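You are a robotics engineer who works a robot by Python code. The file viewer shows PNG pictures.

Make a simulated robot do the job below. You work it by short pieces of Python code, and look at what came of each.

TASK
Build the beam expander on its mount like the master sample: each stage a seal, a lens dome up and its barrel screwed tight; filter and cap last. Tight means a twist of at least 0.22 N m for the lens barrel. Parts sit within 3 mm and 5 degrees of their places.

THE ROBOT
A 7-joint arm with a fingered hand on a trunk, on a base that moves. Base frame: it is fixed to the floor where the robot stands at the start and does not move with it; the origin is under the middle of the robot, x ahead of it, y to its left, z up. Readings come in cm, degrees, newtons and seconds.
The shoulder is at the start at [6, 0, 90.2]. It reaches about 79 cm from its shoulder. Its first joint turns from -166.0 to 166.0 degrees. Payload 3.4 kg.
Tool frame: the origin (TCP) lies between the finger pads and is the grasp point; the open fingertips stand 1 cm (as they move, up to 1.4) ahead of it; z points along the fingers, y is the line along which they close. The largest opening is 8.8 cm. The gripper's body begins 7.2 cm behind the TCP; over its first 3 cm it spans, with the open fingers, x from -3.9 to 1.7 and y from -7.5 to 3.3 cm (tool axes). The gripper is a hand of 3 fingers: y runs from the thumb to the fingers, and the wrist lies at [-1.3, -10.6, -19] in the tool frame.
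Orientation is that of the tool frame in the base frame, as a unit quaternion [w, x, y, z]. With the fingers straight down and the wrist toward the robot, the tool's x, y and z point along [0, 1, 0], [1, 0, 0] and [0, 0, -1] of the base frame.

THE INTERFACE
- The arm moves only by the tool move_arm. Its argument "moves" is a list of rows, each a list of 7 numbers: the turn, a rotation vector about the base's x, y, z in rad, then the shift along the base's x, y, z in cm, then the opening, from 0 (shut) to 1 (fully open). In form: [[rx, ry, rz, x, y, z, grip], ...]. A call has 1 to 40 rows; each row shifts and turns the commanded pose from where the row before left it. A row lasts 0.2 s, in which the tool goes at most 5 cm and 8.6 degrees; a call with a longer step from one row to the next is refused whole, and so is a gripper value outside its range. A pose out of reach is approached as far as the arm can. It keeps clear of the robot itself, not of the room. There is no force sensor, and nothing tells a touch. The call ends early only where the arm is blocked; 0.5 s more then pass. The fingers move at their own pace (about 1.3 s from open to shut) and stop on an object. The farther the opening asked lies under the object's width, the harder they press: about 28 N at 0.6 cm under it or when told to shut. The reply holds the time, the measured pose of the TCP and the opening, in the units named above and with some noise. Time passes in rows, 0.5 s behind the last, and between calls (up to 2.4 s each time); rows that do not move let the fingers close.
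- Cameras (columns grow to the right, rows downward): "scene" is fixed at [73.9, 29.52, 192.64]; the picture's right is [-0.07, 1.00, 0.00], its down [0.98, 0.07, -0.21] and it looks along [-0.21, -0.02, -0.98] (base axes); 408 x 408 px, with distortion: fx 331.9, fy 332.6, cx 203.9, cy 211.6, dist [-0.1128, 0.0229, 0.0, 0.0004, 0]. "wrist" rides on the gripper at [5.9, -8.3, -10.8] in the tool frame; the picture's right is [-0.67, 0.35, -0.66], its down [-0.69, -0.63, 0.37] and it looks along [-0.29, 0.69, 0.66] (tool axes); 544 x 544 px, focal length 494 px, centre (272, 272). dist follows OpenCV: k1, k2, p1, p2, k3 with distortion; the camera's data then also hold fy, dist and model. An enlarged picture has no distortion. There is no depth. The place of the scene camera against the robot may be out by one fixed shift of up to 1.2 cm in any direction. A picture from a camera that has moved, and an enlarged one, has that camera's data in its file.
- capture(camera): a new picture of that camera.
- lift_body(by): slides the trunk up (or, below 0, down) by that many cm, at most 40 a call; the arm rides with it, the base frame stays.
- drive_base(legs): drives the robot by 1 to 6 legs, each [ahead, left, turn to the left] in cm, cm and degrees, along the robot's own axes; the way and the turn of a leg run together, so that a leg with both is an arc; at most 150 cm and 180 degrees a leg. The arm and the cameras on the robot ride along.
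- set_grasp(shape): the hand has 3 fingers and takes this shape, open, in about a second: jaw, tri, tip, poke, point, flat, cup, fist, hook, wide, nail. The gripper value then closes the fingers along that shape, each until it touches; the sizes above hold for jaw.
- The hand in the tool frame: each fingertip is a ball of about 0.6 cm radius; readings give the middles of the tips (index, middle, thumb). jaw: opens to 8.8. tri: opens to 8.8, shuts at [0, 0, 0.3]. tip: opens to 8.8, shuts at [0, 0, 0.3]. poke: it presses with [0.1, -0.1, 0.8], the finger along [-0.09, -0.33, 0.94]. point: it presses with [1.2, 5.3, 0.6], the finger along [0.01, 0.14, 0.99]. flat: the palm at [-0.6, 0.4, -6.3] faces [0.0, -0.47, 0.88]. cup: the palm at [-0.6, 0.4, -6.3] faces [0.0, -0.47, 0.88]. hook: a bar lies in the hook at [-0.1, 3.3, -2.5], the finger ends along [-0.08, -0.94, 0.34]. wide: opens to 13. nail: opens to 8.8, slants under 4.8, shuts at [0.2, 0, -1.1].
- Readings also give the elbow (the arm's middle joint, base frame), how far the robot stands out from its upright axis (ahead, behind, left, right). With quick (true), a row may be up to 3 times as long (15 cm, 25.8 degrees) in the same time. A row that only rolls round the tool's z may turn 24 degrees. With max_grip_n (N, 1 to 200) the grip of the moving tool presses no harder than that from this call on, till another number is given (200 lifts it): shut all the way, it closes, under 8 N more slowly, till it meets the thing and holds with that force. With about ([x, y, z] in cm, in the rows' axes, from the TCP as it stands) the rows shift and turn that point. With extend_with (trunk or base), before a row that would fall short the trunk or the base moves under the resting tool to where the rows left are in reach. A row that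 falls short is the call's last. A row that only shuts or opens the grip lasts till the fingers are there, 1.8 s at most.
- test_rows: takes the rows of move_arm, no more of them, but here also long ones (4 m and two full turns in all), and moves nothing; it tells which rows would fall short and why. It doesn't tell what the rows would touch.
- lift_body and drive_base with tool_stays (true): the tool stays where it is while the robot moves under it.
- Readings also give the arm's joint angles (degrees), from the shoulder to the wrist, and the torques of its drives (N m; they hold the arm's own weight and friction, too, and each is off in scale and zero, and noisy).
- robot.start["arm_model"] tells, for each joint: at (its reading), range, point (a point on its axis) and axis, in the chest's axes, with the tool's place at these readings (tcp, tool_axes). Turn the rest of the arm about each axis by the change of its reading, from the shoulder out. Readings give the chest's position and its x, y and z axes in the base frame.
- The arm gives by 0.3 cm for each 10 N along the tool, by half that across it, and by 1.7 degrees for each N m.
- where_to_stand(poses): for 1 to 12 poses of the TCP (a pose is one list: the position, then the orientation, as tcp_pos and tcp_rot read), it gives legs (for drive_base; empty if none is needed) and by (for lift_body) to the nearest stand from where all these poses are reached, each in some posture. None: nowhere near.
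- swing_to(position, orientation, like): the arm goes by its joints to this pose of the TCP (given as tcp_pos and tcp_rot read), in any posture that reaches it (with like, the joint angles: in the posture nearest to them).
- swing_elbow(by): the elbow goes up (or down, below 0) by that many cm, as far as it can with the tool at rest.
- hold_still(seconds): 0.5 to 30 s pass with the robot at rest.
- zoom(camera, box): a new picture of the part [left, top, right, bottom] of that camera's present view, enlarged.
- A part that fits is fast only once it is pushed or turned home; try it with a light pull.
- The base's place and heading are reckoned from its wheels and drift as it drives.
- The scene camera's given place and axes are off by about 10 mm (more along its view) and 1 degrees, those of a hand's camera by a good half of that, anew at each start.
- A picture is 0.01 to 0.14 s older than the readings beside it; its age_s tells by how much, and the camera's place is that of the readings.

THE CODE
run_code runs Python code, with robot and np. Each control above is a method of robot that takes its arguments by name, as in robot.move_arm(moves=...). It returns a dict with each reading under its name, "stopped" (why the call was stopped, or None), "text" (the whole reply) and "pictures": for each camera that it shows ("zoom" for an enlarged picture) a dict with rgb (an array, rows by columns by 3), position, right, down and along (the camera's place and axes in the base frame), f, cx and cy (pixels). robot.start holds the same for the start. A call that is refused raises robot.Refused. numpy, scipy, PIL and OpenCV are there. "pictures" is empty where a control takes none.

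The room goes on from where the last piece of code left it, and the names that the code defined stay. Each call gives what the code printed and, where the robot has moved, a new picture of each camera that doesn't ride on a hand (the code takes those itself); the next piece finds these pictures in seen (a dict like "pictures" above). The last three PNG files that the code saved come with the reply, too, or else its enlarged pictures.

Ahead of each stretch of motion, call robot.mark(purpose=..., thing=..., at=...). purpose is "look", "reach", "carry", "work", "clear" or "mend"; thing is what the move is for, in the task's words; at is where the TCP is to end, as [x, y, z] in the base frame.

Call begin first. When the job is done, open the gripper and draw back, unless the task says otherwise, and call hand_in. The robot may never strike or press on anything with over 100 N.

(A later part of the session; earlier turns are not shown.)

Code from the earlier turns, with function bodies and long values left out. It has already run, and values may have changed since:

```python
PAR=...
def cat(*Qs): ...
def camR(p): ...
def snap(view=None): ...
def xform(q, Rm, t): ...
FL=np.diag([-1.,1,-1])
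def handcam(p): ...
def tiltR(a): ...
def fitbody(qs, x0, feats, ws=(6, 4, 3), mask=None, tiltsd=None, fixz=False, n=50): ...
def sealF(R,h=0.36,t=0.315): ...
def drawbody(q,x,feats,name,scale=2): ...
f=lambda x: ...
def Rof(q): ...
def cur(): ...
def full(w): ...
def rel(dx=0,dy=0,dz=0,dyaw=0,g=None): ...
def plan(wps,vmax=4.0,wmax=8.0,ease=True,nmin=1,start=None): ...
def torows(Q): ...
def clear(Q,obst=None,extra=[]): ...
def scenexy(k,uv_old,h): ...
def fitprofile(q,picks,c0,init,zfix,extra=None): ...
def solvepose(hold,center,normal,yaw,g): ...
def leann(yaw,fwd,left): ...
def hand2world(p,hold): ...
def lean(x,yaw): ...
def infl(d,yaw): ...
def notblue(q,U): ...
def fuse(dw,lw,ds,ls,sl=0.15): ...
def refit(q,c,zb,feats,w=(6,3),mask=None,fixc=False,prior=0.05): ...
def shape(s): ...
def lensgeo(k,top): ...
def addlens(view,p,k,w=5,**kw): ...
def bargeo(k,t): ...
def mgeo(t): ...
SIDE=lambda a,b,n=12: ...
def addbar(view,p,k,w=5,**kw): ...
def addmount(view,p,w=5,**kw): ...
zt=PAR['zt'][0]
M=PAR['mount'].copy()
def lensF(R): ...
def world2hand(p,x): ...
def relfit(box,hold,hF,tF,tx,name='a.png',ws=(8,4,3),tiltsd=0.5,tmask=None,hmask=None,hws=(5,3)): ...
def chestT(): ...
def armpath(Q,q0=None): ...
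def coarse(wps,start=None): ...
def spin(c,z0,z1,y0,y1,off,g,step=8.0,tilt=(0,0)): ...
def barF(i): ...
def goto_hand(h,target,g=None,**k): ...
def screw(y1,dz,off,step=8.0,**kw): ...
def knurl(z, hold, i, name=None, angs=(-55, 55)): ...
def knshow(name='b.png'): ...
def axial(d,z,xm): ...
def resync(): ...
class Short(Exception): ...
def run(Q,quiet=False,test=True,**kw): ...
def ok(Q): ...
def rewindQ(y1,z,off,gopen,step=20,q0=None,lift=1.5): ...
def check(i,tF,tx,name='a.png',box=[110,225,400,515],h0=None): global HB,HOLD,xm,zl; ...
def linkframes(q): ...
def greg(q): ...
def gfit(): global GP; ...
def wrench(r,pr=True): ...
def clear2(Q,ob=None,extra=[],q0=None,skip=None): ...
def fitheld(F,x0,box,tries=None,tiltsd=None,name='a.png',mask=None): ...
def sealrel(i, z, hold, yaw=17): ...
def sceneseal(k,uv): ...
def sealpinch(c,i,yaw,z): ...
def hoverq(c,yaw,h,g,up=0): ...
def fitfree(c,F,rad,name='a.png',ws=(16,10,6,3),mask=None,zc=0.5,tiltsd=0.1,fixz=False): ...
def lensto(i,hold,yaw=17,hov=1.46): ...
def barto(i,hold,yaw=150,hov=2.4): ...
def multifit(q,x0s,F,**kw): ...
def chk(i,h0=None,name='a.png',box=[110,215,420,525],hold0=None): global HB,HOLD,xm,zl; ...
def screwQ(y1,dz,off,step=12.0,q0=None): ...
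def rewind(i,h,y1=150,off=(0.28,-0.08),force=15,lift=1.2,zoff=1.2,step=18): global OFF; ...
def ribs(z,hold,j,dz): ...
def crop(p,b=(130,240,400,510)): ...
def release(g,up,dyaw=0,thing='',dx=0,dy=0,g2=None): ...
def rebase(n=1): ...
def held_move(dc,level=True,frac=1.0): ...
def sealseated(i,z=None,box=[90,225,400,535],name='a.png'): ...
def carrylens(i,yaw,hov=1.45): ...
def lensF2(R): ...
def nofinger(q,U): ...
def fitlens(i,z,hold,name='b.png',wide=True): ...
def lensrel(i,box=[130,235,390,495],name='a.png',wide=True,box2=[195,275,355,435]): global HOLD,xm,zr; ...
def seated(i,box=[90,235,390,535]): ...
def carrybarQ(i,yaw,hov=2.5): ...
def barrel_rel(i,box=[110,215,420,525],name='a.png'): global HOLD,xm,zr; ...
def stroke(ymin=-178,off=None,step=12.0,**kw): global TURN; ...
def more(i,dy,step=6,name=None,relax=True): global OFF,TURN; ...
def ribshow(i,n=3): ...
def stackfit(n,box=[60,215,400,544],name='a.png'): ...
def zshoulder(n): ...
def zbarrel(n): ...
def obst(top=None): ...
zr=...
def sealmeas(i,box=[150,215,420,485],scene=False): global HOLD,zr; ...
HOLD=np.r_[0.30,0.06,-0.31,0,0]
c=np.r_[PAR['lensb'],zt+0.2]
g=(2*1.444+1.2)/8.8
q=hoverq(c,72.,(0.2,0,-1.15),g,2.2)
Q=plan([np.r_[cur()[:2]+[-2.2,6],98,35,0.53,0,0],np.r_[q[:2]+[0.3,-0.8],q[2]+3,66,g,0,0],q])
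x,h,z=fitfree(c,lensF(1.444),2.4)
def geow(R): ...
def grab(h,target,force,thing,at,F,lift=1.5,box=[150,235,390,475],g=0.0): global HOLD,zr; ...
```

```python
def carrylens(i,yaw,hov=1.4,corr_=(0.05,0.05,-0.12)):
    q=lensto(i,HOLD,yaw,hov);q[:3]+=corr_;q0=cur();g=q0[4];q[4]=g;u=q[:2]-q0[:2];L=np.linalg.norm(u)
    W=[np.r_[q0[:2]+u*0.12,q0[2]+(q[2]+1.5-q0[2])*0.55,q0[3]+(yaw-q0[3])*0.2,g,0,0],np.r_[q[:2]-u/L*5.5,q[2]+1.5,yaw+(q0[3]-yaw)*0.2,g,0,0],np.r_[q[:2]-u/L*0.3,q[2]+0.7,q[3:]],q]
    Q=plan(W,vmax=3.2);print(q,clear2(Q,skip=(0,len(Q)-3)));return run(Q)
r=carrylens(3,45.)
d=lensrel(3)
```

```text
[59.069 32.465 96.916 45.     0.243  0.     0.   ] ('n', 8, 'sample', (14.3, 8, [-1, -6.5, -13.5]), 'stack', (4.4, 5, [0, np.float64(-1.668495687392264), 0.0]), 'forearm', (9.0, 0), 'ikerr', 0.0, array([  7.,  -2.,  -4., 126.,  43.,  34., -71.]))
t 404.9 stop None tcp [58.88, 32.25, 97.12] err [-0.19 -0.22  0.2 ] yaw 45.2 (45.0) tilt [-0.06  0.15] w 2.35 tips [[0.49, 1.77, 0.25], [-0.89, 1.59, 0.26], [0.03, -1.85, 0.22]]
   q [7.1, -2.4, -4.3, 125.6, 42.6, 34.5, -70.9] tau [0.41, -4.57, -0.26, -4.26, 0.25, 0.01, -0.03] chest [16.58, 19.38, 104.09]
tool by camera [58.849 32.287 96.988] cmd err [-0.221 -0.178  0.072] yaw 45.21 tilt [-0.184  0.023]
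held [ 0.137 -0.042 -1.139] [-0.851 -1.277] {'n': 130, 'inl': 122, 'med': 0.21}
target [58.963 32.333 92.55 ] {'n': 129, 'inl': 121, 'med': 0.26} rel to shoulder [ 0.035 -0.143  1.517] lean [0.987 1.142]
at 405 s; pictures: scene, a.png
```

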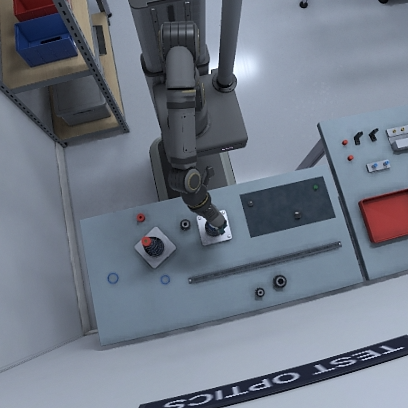

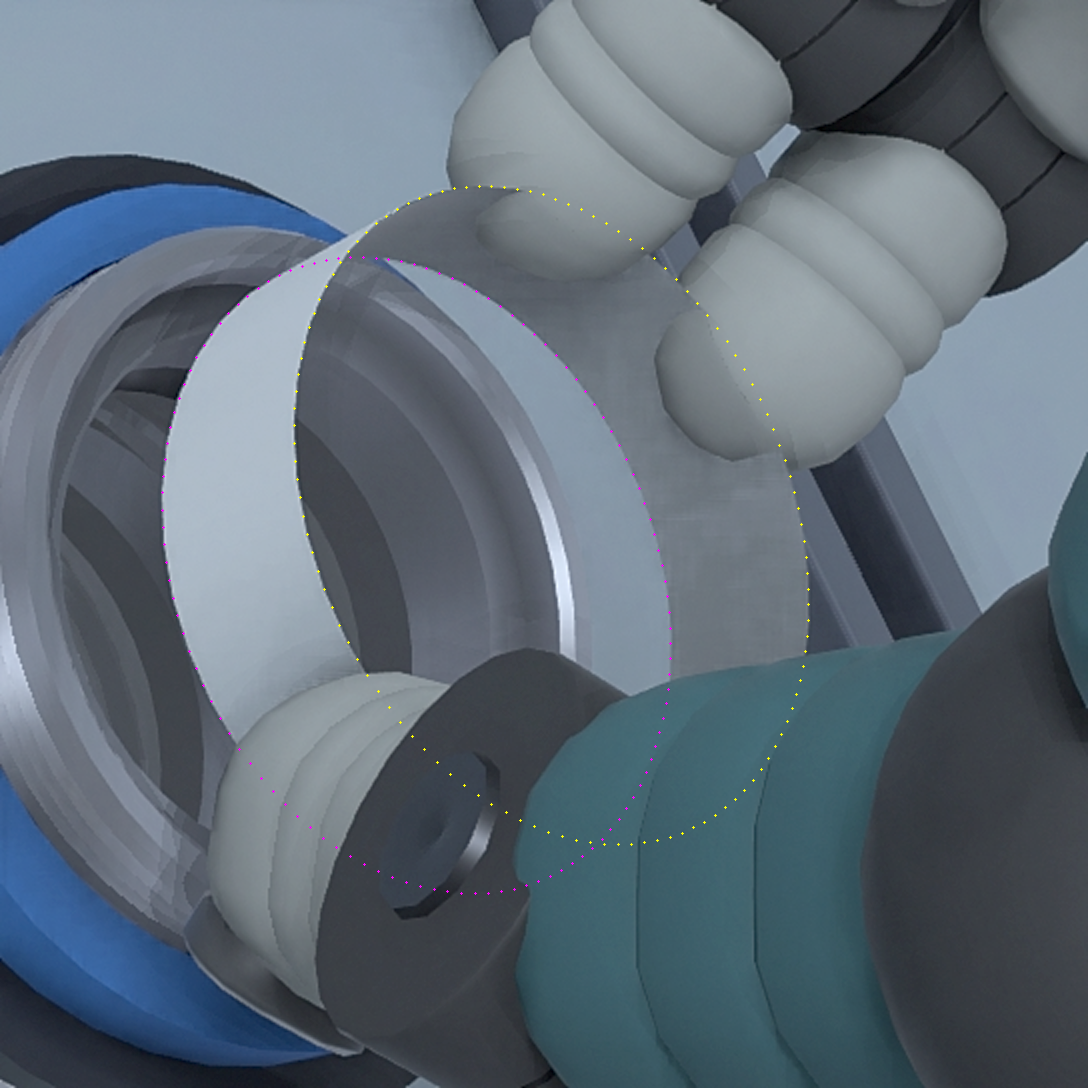

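```python
q=held_move(np.array([-0.03,0.12,-0.57]),frac=0.7)
r=run(plan([q],vmax=0.3,ease=False));d=lensrel(3,wide=False)
```

```text
t 406.0 stop None tcp [59.03, 32.3, 96.49] err [-0.01 -0.26  0.14] yaw 45.2 (45.0) tilt [-0.09  1.28] w 2.35 tips [[0.49, 1.77, 0.25], [-0.89, 1.59, 0.26], [0.03, -1.85, 0.22]]
   q [7.1, -1.5, -4.7, 126.4, 46.2, 33.9, -74.3] tau [0.23, -4.96, -0.13, -4.34, 0.22, 0.02, -0.01] chest [16.58, 19.38, 104.09]
tool by camera [58.969 32.483 96.404] cmd err [-0.074 -0.081  0.056] yaw 45.14 tilt [-0.14   1.181]
held [ 0.141 -0.041 -1.143] [-0.879 -1.334] {'n': 120, 'inl': 110, 'med': 0.2}
target [59.116 32.408 92.681] {'n': 121, 'inl': 116, 'med': 0.24} rel to shoulder [0.006 0.002 0.796] lean [0.168 0.411]
at 406 s; pictures: scene, a.png
```

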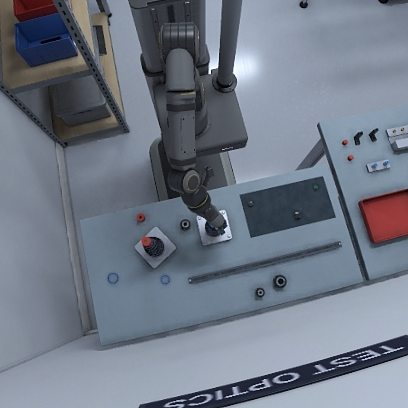

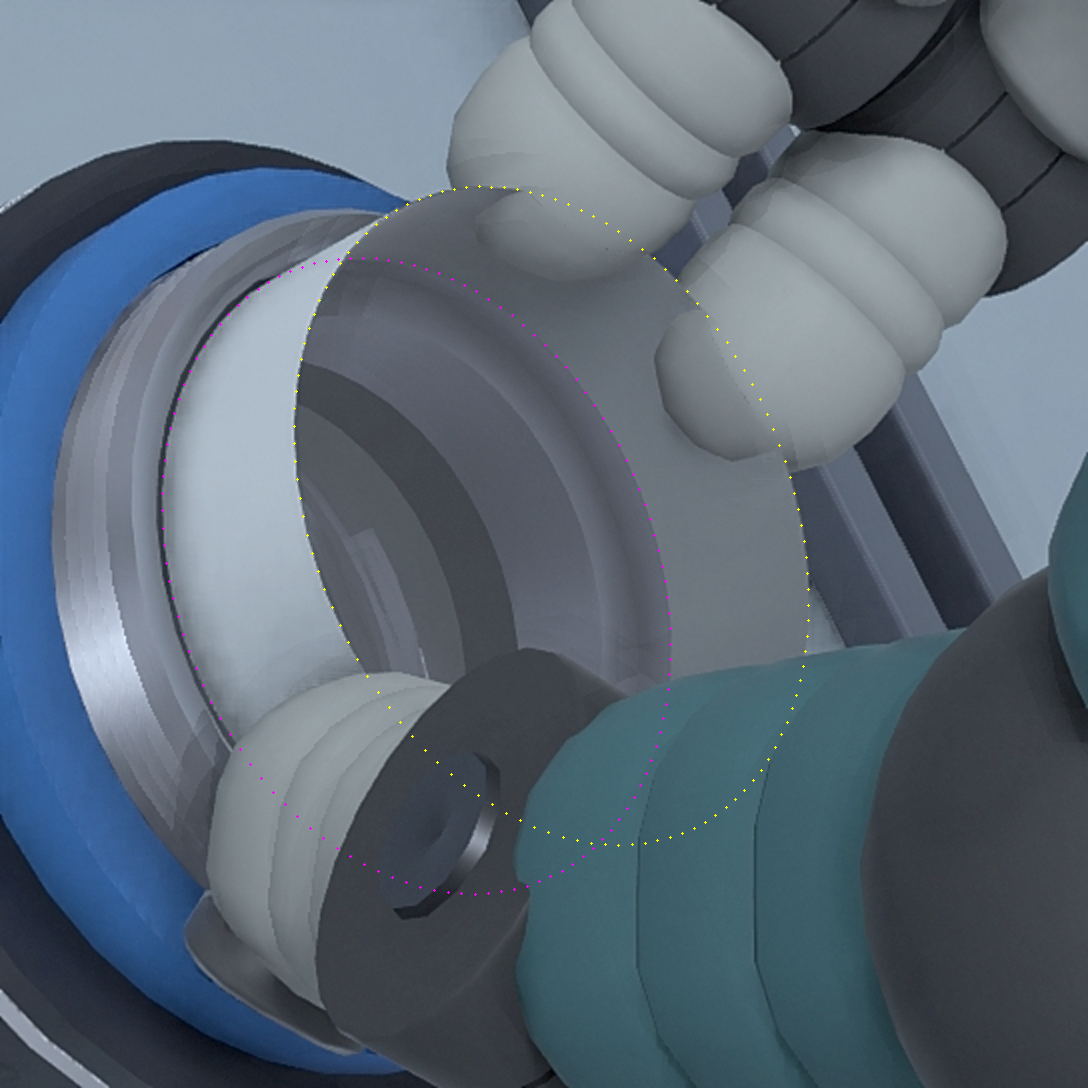

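```python
r=run(plan([rel(0,0,-0.2)],vmax=0.12,ease=False));wrench(r);d=lensrel(3,wide=False)
```

```text
t 406.6 stop None tcp [58.98, 32.39, 96.28] err [-0.06 -0.17  0.13] yaw 45.2 (45.0) tilt [-0.09  1.28] w 2.35 tips [[0.49, 1.77, 0.25], [-0.89, 1.59, 0.26], [0.03, -1.85, 0.22]]
   q [7.1, -1.3, -4.7, 126.4, 46.4, 33.8, -74.5] tau [0.08, -4.89, -0.04, -4.35, 0.28, -0.04, -0.04] chest [16.58, 19.38, 104.09]
t 406.6 hand pushes (tool x,y,z) N [-0.1  1.5  1.2] clockwise twist -0.03 +- 0.10
tool by camera [58.947 32.342 96.328] cmd err [-0.096 -0.222  0.18 ] yaw 45.11 tilt [-0.104  1.147]
held [ 0.16  -0.017 -1.171] [-0.824 -1.49 ] {'n': 95, 'inl': 74, 'med': 0.24}
target [59.063 32.232 92.713] {'n': 118, 'inl': 113, 'med': 0.25} rel to shoulder [0.068 0.041 0.662] lean [0.111 0.617]
at 407 s; pictures: scene, a.png
```

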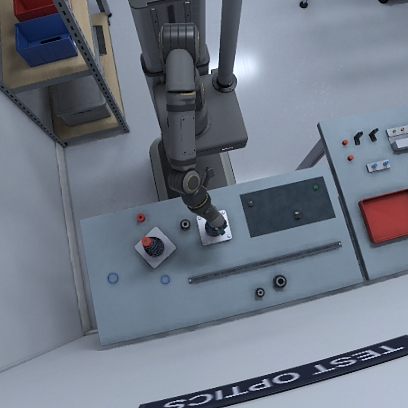

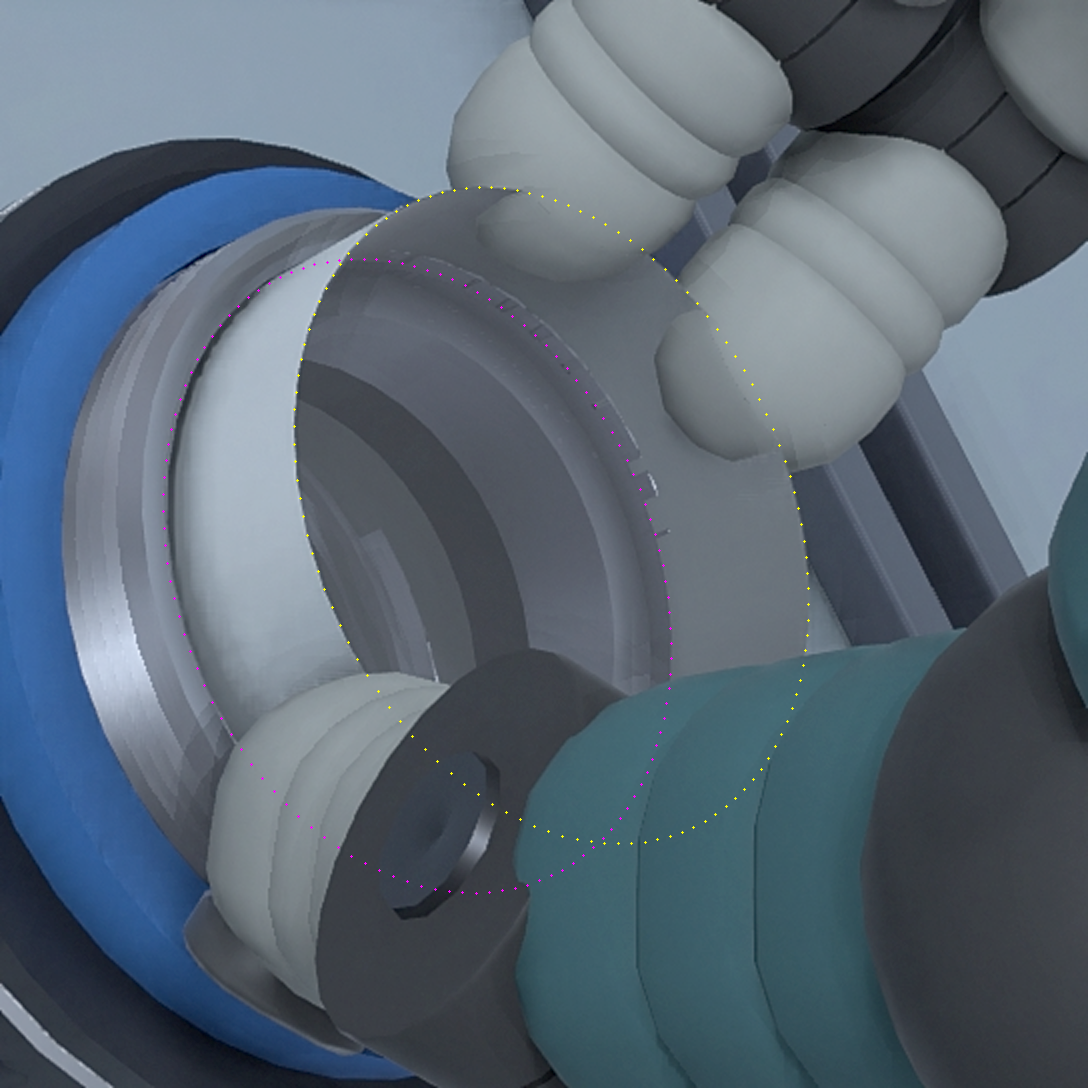

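```python
r=run(np.array([cur(),rel(-0.02,-0.01,-0.08)]),quiet=True)
r=release(0.45,2.4,0,'fourth lens',g2=0.55);z=seated(3);LENSON=1
```

```text
t 409.2 stop None tcp [59.0, 32.36, 98.58] err [-0.02 -0.19  0.11] yaw 45.2 (45.0) tilt [-0.06  0.15] w 4.73 tips [[0.46, 3.03, 0.37], [-0.89, 3.03, 0.28], [0.01, -3.06, 0.26]]
   q [7.1, -3.9, -4.1, 124.2, 39.9, 36.6, -67.4] tau [0.47, -5.46, -0.28, -4.69, 0.12, 0.08, 0.06] chest [16.57, 19.38, 104.09]
tool by camera [58.905 32.275 98.585] cmd err [-0.118 -0.279  0.117] yaw 45.20 tilt [0.003 0.18 ]
lens [-0.009 -0.04   0.625] [ 0.016 -0.009] {'n': 93, 'inl': 89, 'med': 0.02}
on axis: height 0.603, side 0.037
at 409 s; pictures: scene, a.png
```

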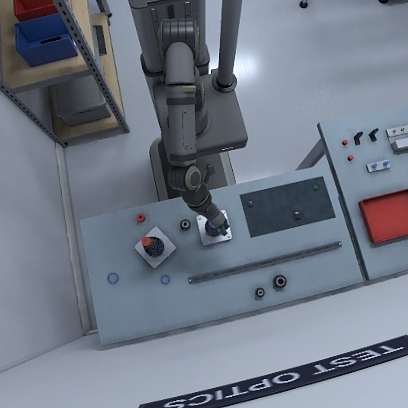

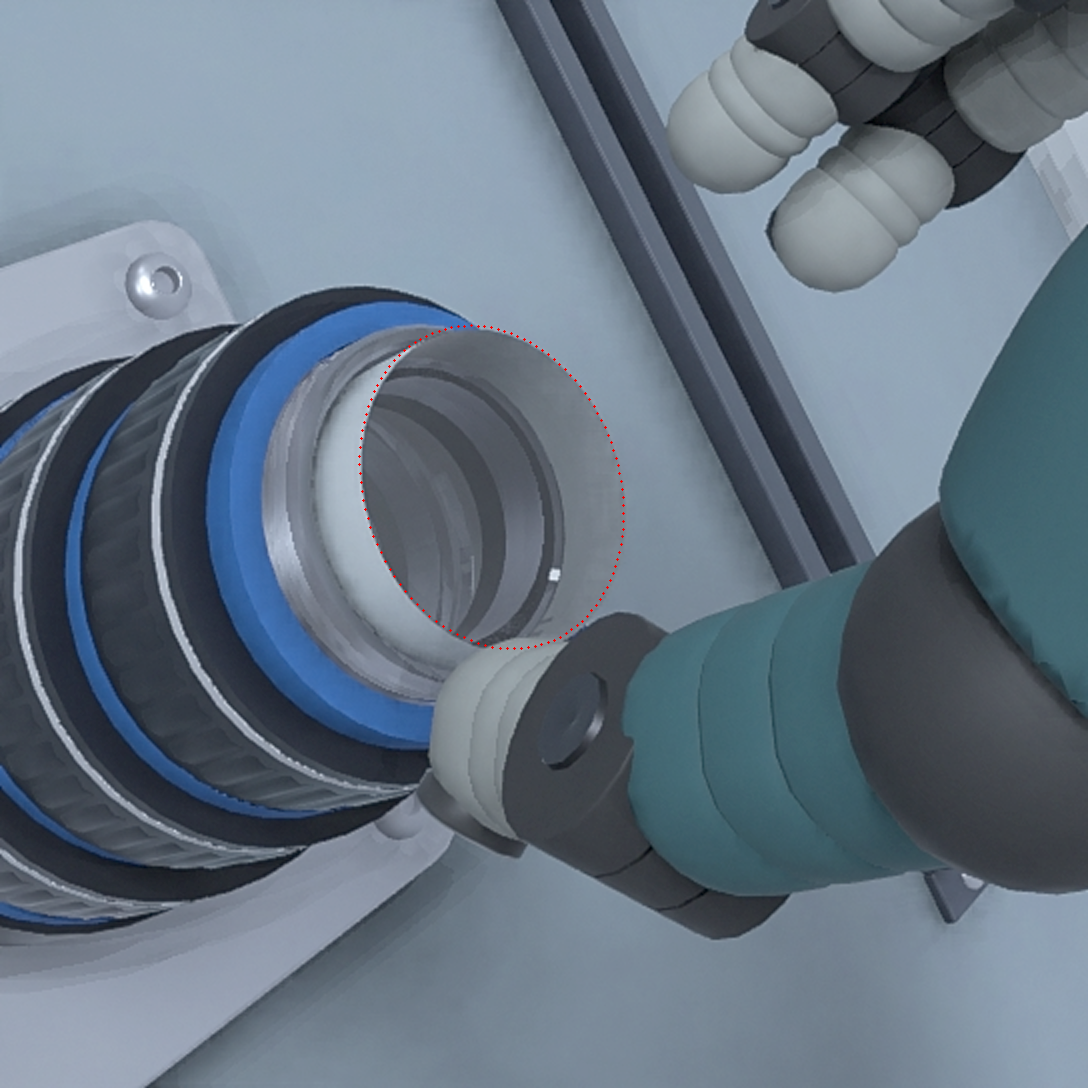

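```python
c=np.r_[PAR['barD'],zt];g=(4.1+1.3)/8.8;y=42.
q=hoverq(c,y,(0.2,-0.05,-1.3),g,2.9);q0=cur()
robot.mark(purpose='reach',thing='fourth lens barrel',at=list(q[:3]-[0,0,3.0]))
Q=plan([np.r_[q0[:2]+(q[:2]-q0[:2])*0.27,99.0,44,0.58,0,0],np.r_[q0[:2]+(q[:2]-q0[:2])*0.93,92.0,y,g,0,0],q])
Qd=cat(Q,plan([q-[0,0,3.2,0,0,0,0]],start=q));t=robot.test_rows(moves=torows(Qd))['text'];print(t[:20],clear2(Qd,skip=(1,99)))
if t.startswith('every'):
    r=run(Q);x,h,z=fitfree(c,barF(3),3.0,zc=1.2)
```

```text
every row is in reac ('n', 10, 'sample', (15.1, 0, [-1, -6.5, -13.5]), 'stack', (1.7, 0, [0, np.float64(-3.0622030863118095), 0.0]), 'forearm', (10.8, 10), 'ikerr', 0.0, array([-13.,  54.,  -2.,  63.,  20.,  27., -27.]))
t 411.5 stop None tcp [75.11, 54.81, 89.24] err [0.1  0.24 0.01] yaw 42.4 (42.0) tilt [-0.15 -0.06] w 5.27 tips [[0.5, 3.13, 0.37], [-0.87, 3.24, 0.33], [-0.05, -3.3, 0.19]]
   q [-14.0, 51.4, -2.9, 62.2, 18.9, 31.5, -25.6] tau [0.63, -12.8, 0.01, -4.27, 0.15, -0.31, -0.02] chest [16.79, 19.36, 104.05]
tool by camera [75.058 54.695 89.266] cmd err [0.046 0.124 0.041] yaw 42.35 tilt [-0.122 -0.07 ]
world [75.13  54.51  84.909] {'n': 256, 'inl': 244, 'med': 0.24} hand [ 0.149 -0.139 -4.349]
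at 412 s; pictures: scene, a.png
```

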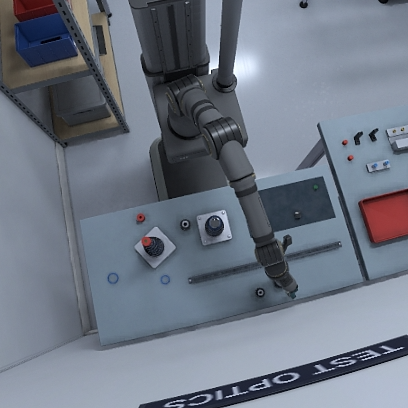

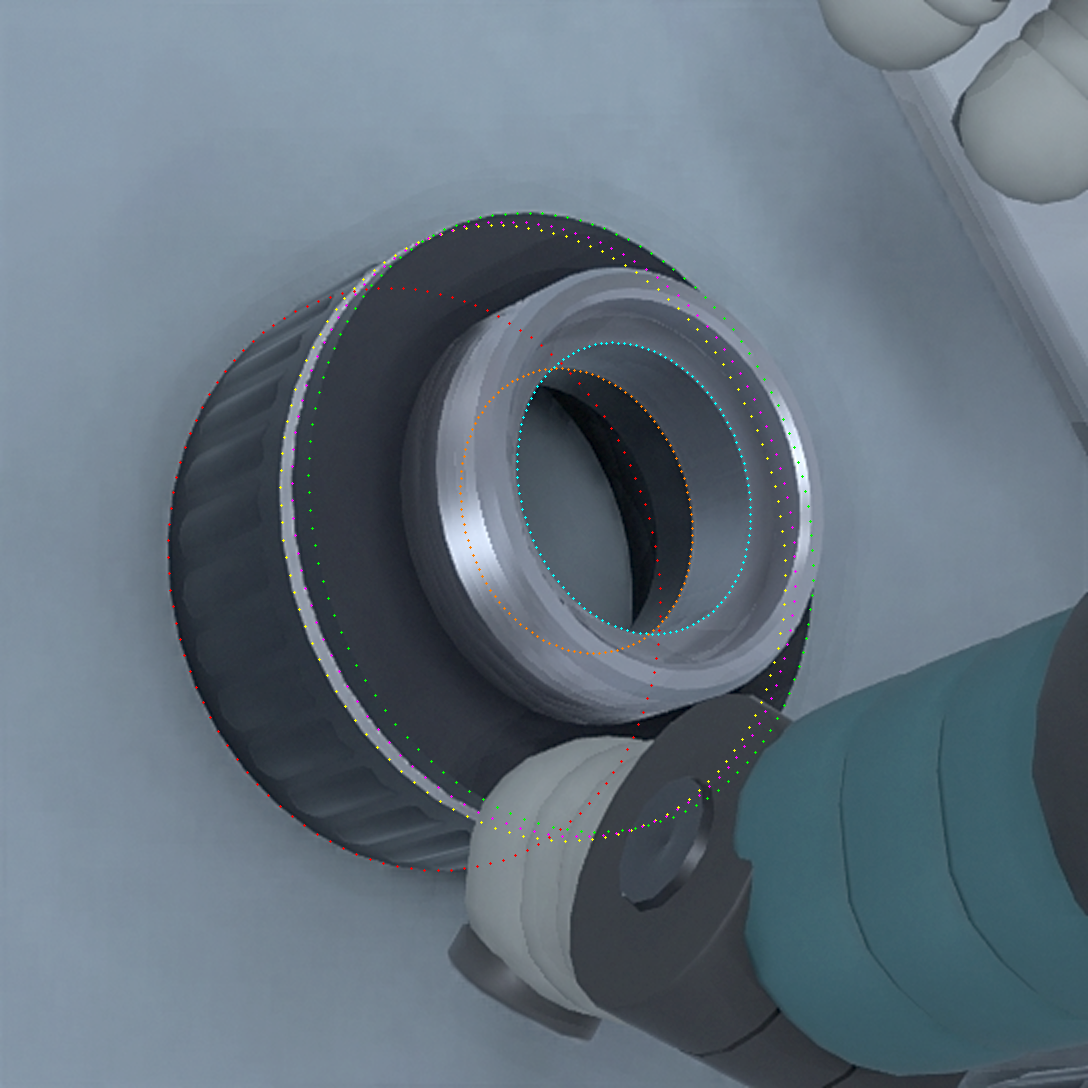

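```python
grab(h,(0.17,-0.05,-1.28),13,'fourth lens barrel',[M[0],M[1],zshoulder(3)+2.1],barF(3),lift=2.0,box=[150,235,400,485],g=(geow(2.05)-0.95)/8.8)
MC=np.array([59.0,32.42])
Q=carrybarQ(3,200.);t=robot.test_rows(moves=torows(Q))['text'];print(t[:200],clear2(Q,skip=(0,len(Q)-4)))
```

```text
[74.932 54.528 86.156 42.     0.614  0.     0.   ]
t 414.3 stop None tcp [74.98, 54.46, 86.16] err [ 0.05 -0.07  0.  ] yaw 42.4 (42.0) tilt [0. 0.] w 3.35 tips [[0.47, 2.28, 0.43], [-0.98, 2.28, 0.27], [-0.01, -2.33, 0.2]]
   q [-13.0, 53.7, -1.3, 64.1, 19.5, 27.2, -27.5] tau [0.35, -13.25, -0.31, -4.59, 0.05, -0.27, -0.01] chest [16.79, 19.36, 104.05]
t 415.1 stop None tcp [74.88, 54.5, 88.22] err [-0.05 -0.03  0.06] yaw 42.4 (42.0) tilt [0. 0.] w 3.33 tips [[0.47, 2.28, 0.43], [-0.98, 2.28, 0.27], [-0.01, -2.33, 0.2]]
   q [-13.5, 51.8, -2.0, 63.6, 19.0, 29.5, -26.3] tau [0.31, -13.63, -0.54, -4.97, -0.01, -0.19, 0.01] chest [16.79, 19.36, 104.05]
tool by camera [74.822 54.595 88.228] cmd err [-0.109  0.068  0.072] yaw 42.25 tilt [0.046 0.025]
held [ 0.166  0.049 -1.207] [-0.42 -0.57] {'n': 213, 'inl': 209, 'med': 0.24}
every row is in reach
fingertips at the last pose, as now bent (base frame): [[57.1, 30.9, 97.9], [56.6, 32.3, 98.0], [61.3, 33.0, 98.1]] ('n', 21, 'sample', (12.0, 18, [5.9, -8.3, -10.8]), 'stack', (2.0, 17, [0, np.float64(2.1251568530969043), 0.0]), 'forearm', (12.3, 0), 'ikerr', 0.01, array([  31.,   49.,   58.,   71.,  -27.,  115., -158.]))
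at 415 s; pictures: scene, a.png
```

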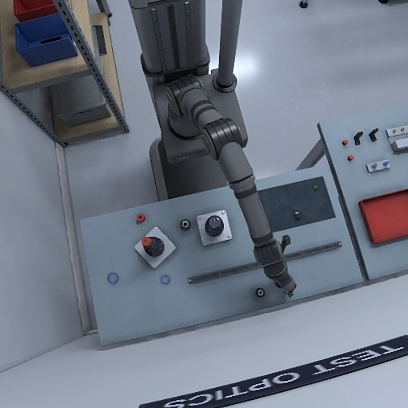

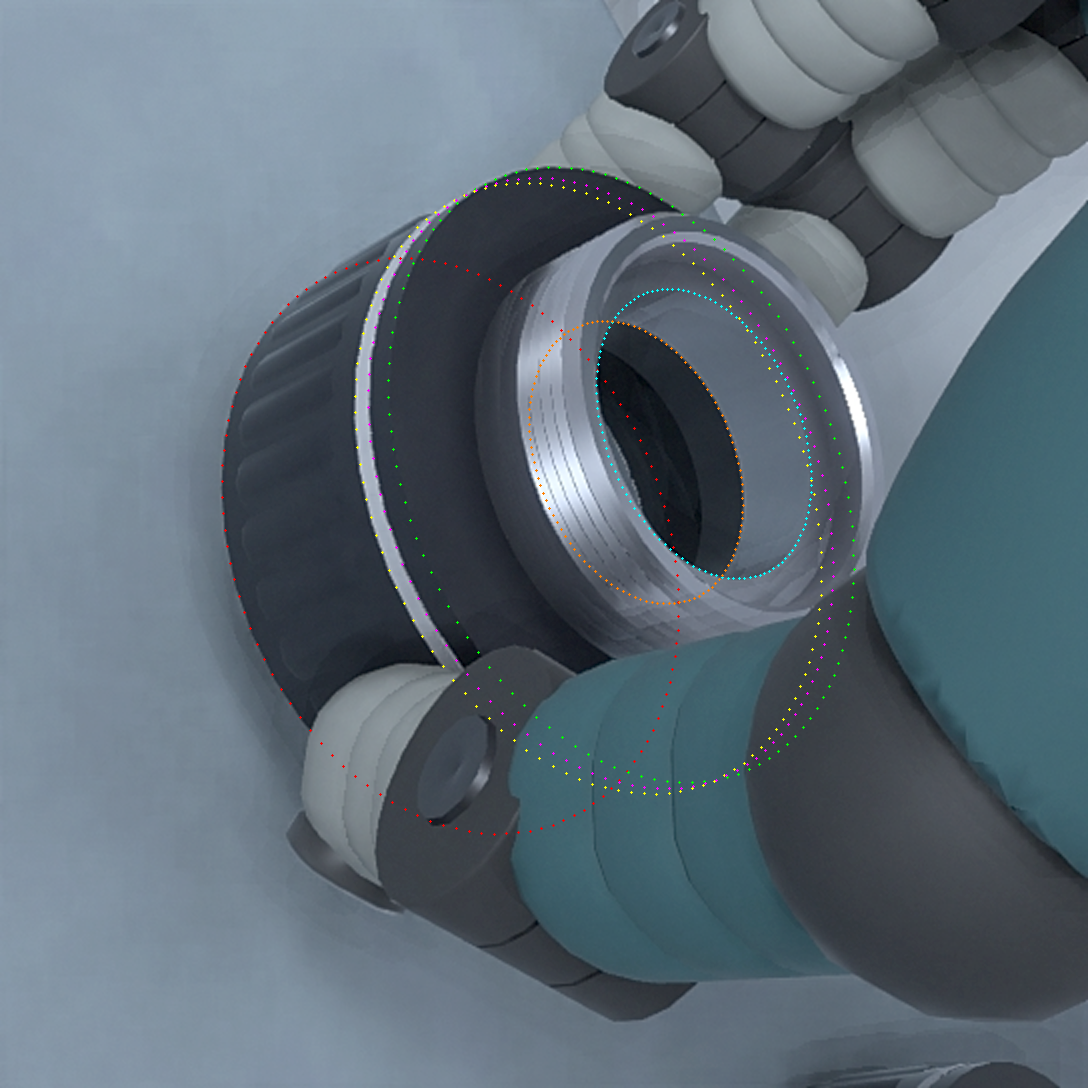

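```python
r=run(Q);d=barrel_rel(3,box=[130,235,400,505])
```

```text
t 419.9 stop None tcp [59.11, 32.25, 98.38] err [ 0.01 -0.03  0.17] yaw 200.0 (200.0) tilt [ 0.22 -0.29] w 3.39 tips [[0.56, 2.31, 0.37], [-0.98, 2.28, 0.27], [-0.05, -2.38, 0.21]]
   q [18.6, 40.1, 33.6, 70.6, -14.9, 111.7, -168.7] tau [-0.13, -9.94, 1.9, -3.96, -0.13, 0.68, -0.03] chest [16.79, 19.32, 104.05]
tool by camera [58.929 32.33  98.326] cmd err [-0.173  0.049  0.119] yaw -159.90 tilt [ 0.238 -0.274]
target [58.752 32.414 92.64 ] {'n': 128, 'inl': 121, 'med': 0.21} held [ 0.165  0.032 -1.227] [-0.283  0.279] {'n': 218, 'inl': 209, 'med': 0.25}
rel to shoulder [0.007 0.063 2.676] lean [ 0.442 -0.608]
at 420 s; pictures: scene, a.png
```

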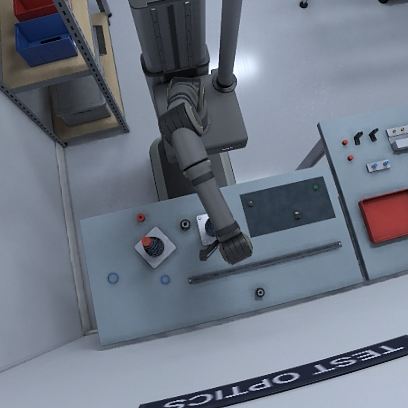

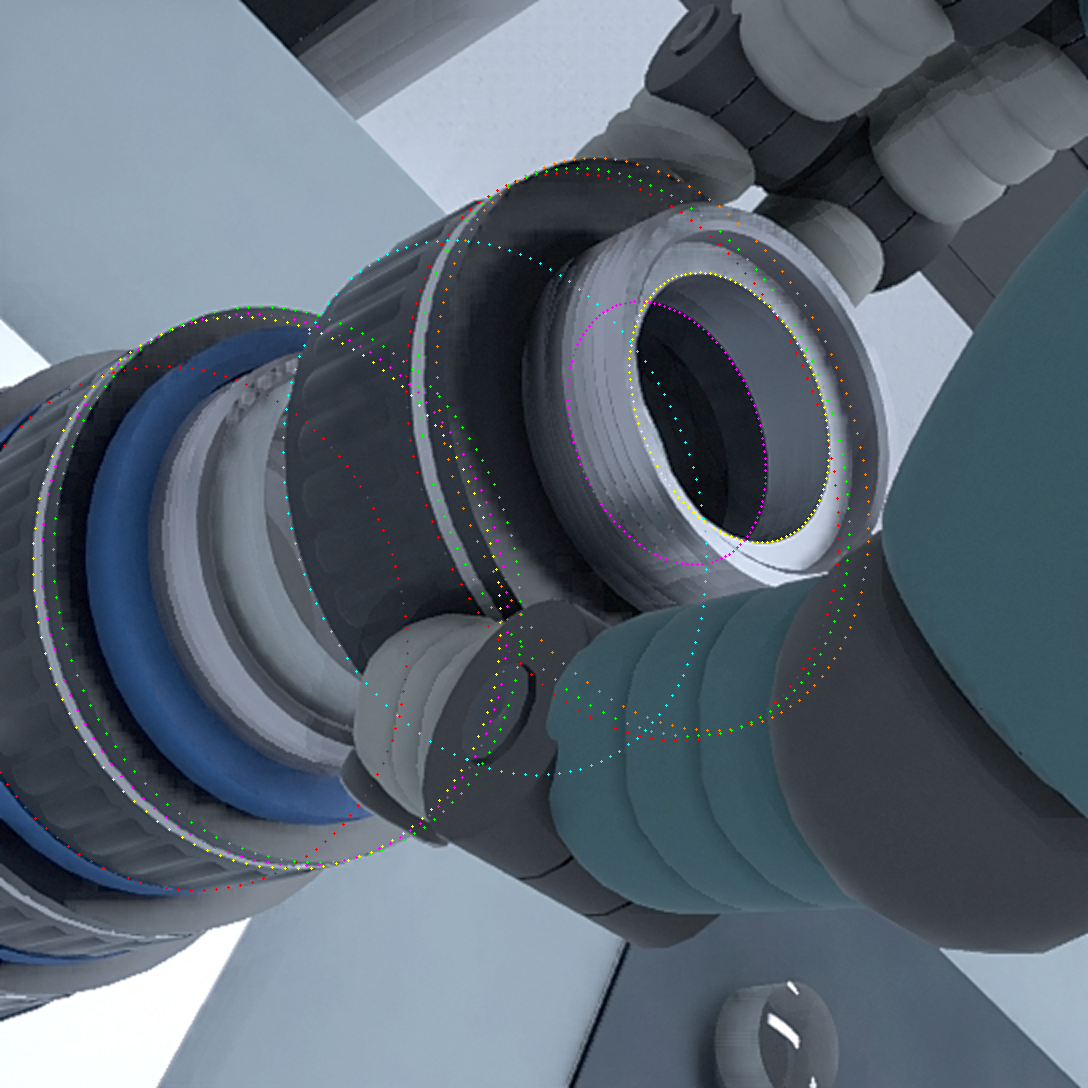

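```python
r=run(plan([rel(-0.04,-0.13,-0.6),rel(-0.045,-0.15,-1.58)],vmax=0.55,ease=False));d=barrel_rel(3,box=[130,235,400,505])
```

```text
t 420.9 stop None tcp [59.05, 32.09, 96.66] err [-0.01 -0.04  0.03] yaw 200.0 (200.0) tilt [ 0.22 -0.29] w 3.39 tips [[0.56, 2.31, 0.37], [-0.93, 2.25, 0.34], [-0.05, -2.44, 0.16]]
   q [19.0, 40.8, 33.3, 72.6, -15.3, 109.2, -168.8] tau [-0.21, -10.18, 1.78, -4.12, -0.01, 0.57, 0.01] chest [16.79, 19.32, 104.05]
tool by camera [58.92  32.048 96.751] cmd err [-0.138 -0.083  0.124] yaw -159.99 tilt [ 0.161 -0.216]
target [58.761 32.366 92.675] {'n': 116, 'inl': 110, 'med': 0.22} held [ 0.208  0.033 -1.217] [-0.22  -0.343] {'n': 202, 'inl': 197, 'med': 0.28}
rel to shoulder [-0.03  -0.131  1.077] lean [0.326 0.096]
at 421 s; pictures: scene, a.png
```

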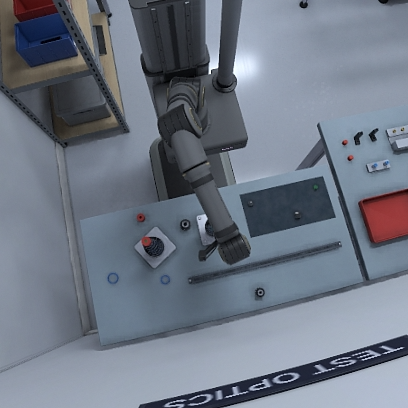

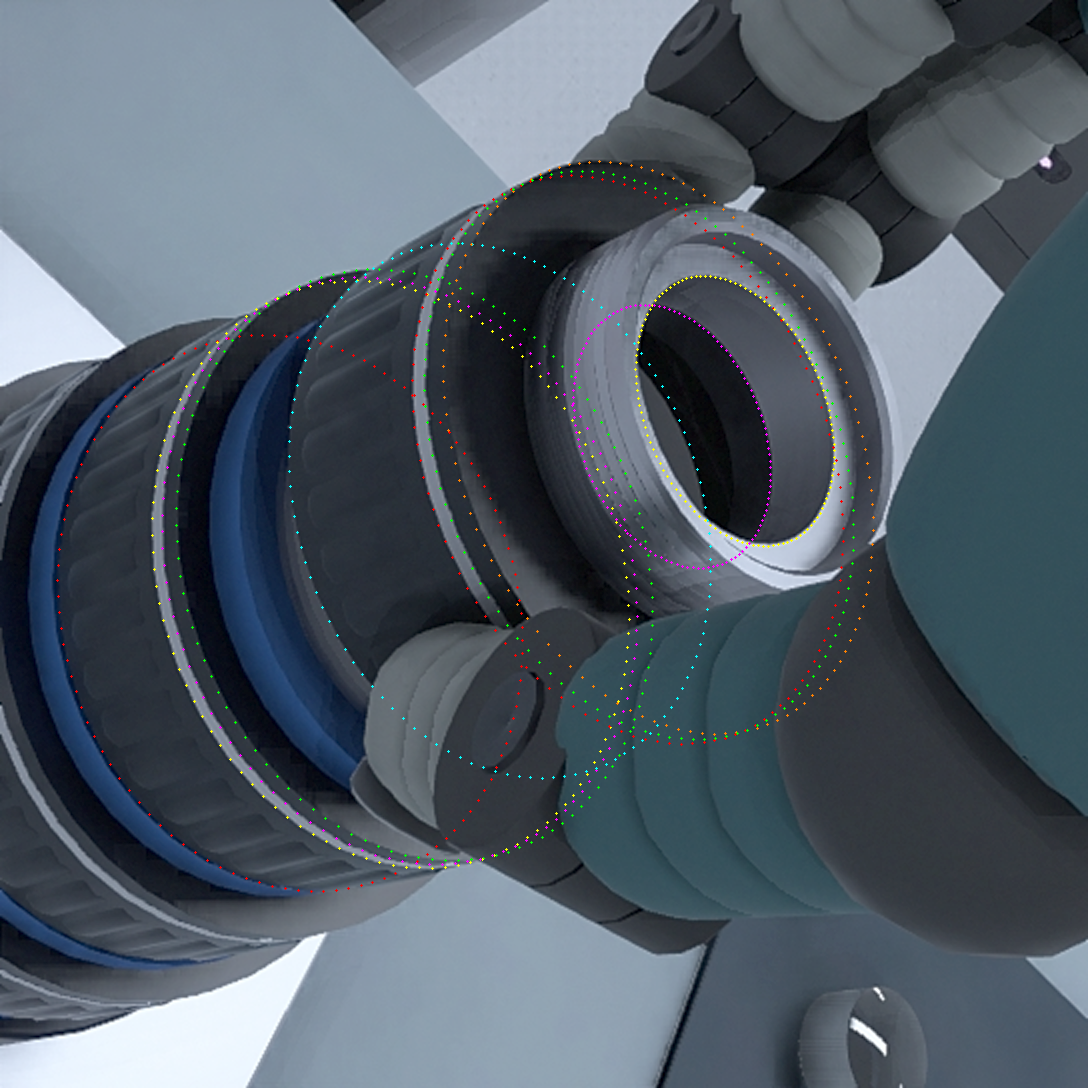

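```python
r=run(plan([rel(0.02,0.09,-0.08),rel(0.02,0.09,-0.45)],vmax=0.22,ease=False));wrench(r)
BOX=[130,235,400,505]
chk(3,0.8,box=BOX)
q0=cur();print(q0[:2]+(Rof(q0)@FL@np.r_[HOLD[:2],0])[:2],MC,q0[2]+HOLD[2]-zshoulder(3)-0.8)
```

```text
t 421.8 stop None tcp [59.06, 32.06, 96.38] err [-0.02 -0.16  0.2 ] yaw 200.0 (200.0) tilt [ 0.22 -0.29] w 3.41 tips [[0.51, 2.17, 0.34], [-0.93, 2.25, 0.34], [-0.05, -2.44, 0.16]]
   q [18.9, 41.1, 33.3, 72.9, -15.4, 108.6, -168.7] tau [0.85, -8.94, 1.13, -3.02, -0.21, 0.54, 0.03] chest [16.79, 19.34, 104.06]
t 421.8 hand pushes (tool x,y,z) N [0.8 1.2 3.6] clockwise twist 0.04 +- 0.07
tool by camera [58.938 32.039 96.396] cmd err [-0.14  -0.182  0.218] yaw -159.84 tilt [ 0.132 -0.232]
target [58.778 32.25  92.654] {'n': 113, 'inl': 104, 'med': 0.21} held [ 0.243  0.035 -1.211] [0.164 0.393] {'n': 189, 'inl': 181, 'med': 0.26} rel [-0.046  0.008  0.75 ]
on axis: height 0.810, side 0.004
[58.961 32.437] [59.   32.42] -0.33322162505615727
at 422 s; pictures: scene, a.png
```

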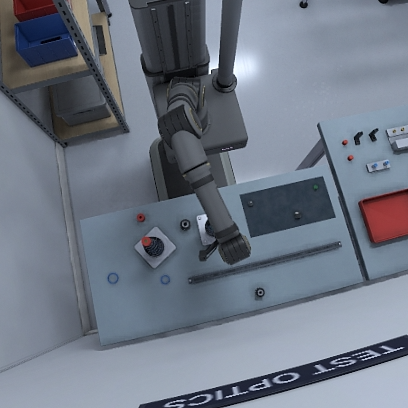

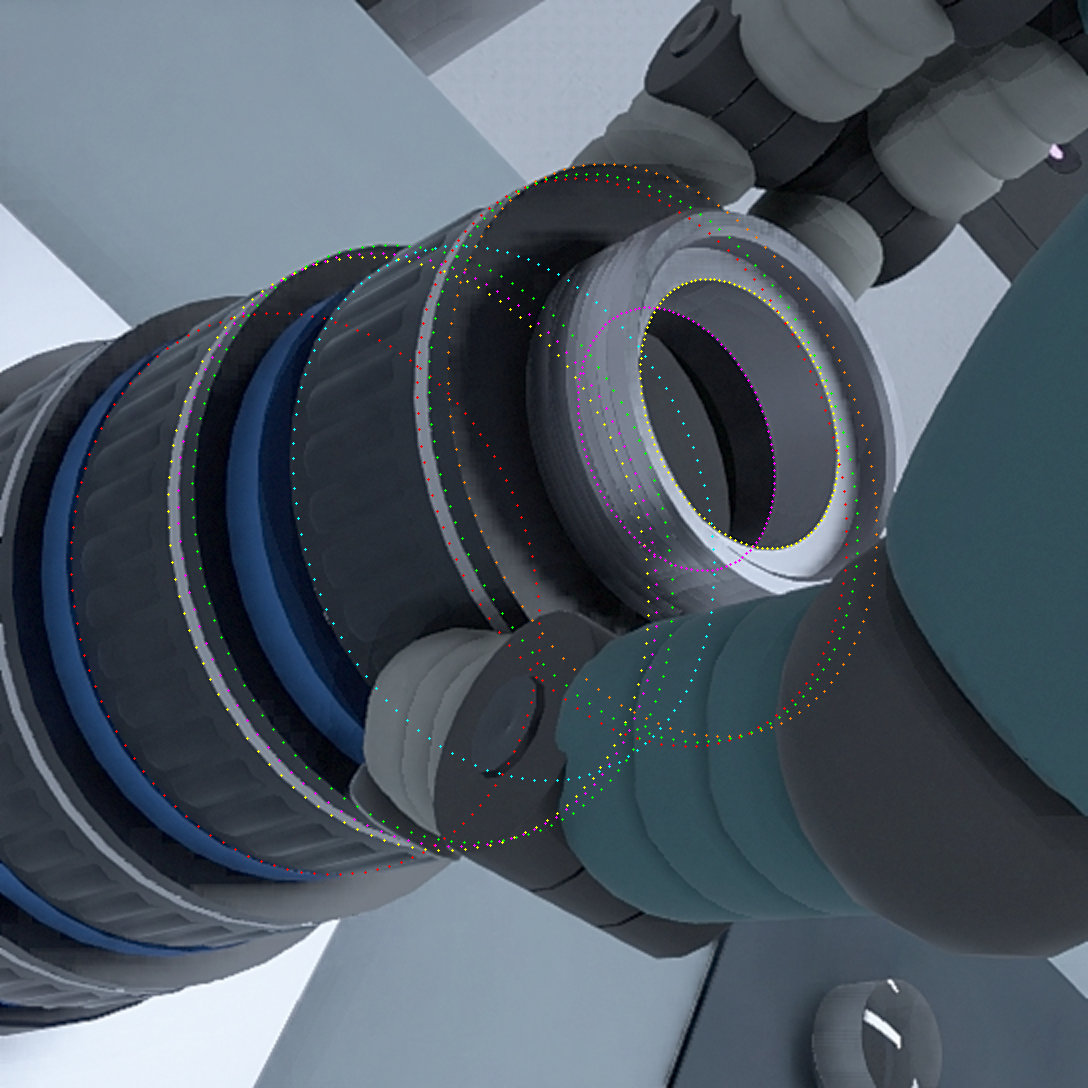

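```python
MC=np.array([58.97,32.42]);OFF=HOLD[:2].copy();ZC=-0.22;TURN=0
robot.mark(purpose='work',thing='fourth lens barrel',at=[MC[0],MC[1],96.1])
r=stroke();chk(3,0.695,box=BOX)
```

```text
stroke 200.0 -> -178.0
t 428.9 stop None tcp [59.0, 32.09, 96.29] err [-0.01 -0.09  0.22] yaw -177.7 (-178.0) tilt [ 0.17 -0.32] w 3.37 tips [[0.5, 2.31, 0.29], [-0.93, 2.25, 0.34], [-0.07, -2.4, 0.15]]
   q [146.6, -51.9, 119.5, 73.1, 37.5, 115.2, 169.1] tau [-0.19, 10.56, -3.54, -3.0, 0.1, 0.91, 0.04] chest [16.8, 19.33, 104.09]
t 428.9 hand pushes (tool x,y,z) N [-1.5  1.1  0.3] clockwise twist 0.09 +- 0.07
turned 378.0
tool by camera [58.947 32.136 96.227] cmd err [-0.067 -0.042  0.158] yaw -177.79 tilt [ 0.294 -0.189]
target [58.829 32.359 92.608] {'n': 110, 'inl': 102, 'med': 0.23} held [ 0.215  0.077 -1.197] [0.23  0.262] {'n': 188, 'inl': 186, 'med': 0.23} rel [-0.045  0.021  0.64 ]
on axis: height 0.704, side 0.006
at 429 s; pictures: scene, a.png
```

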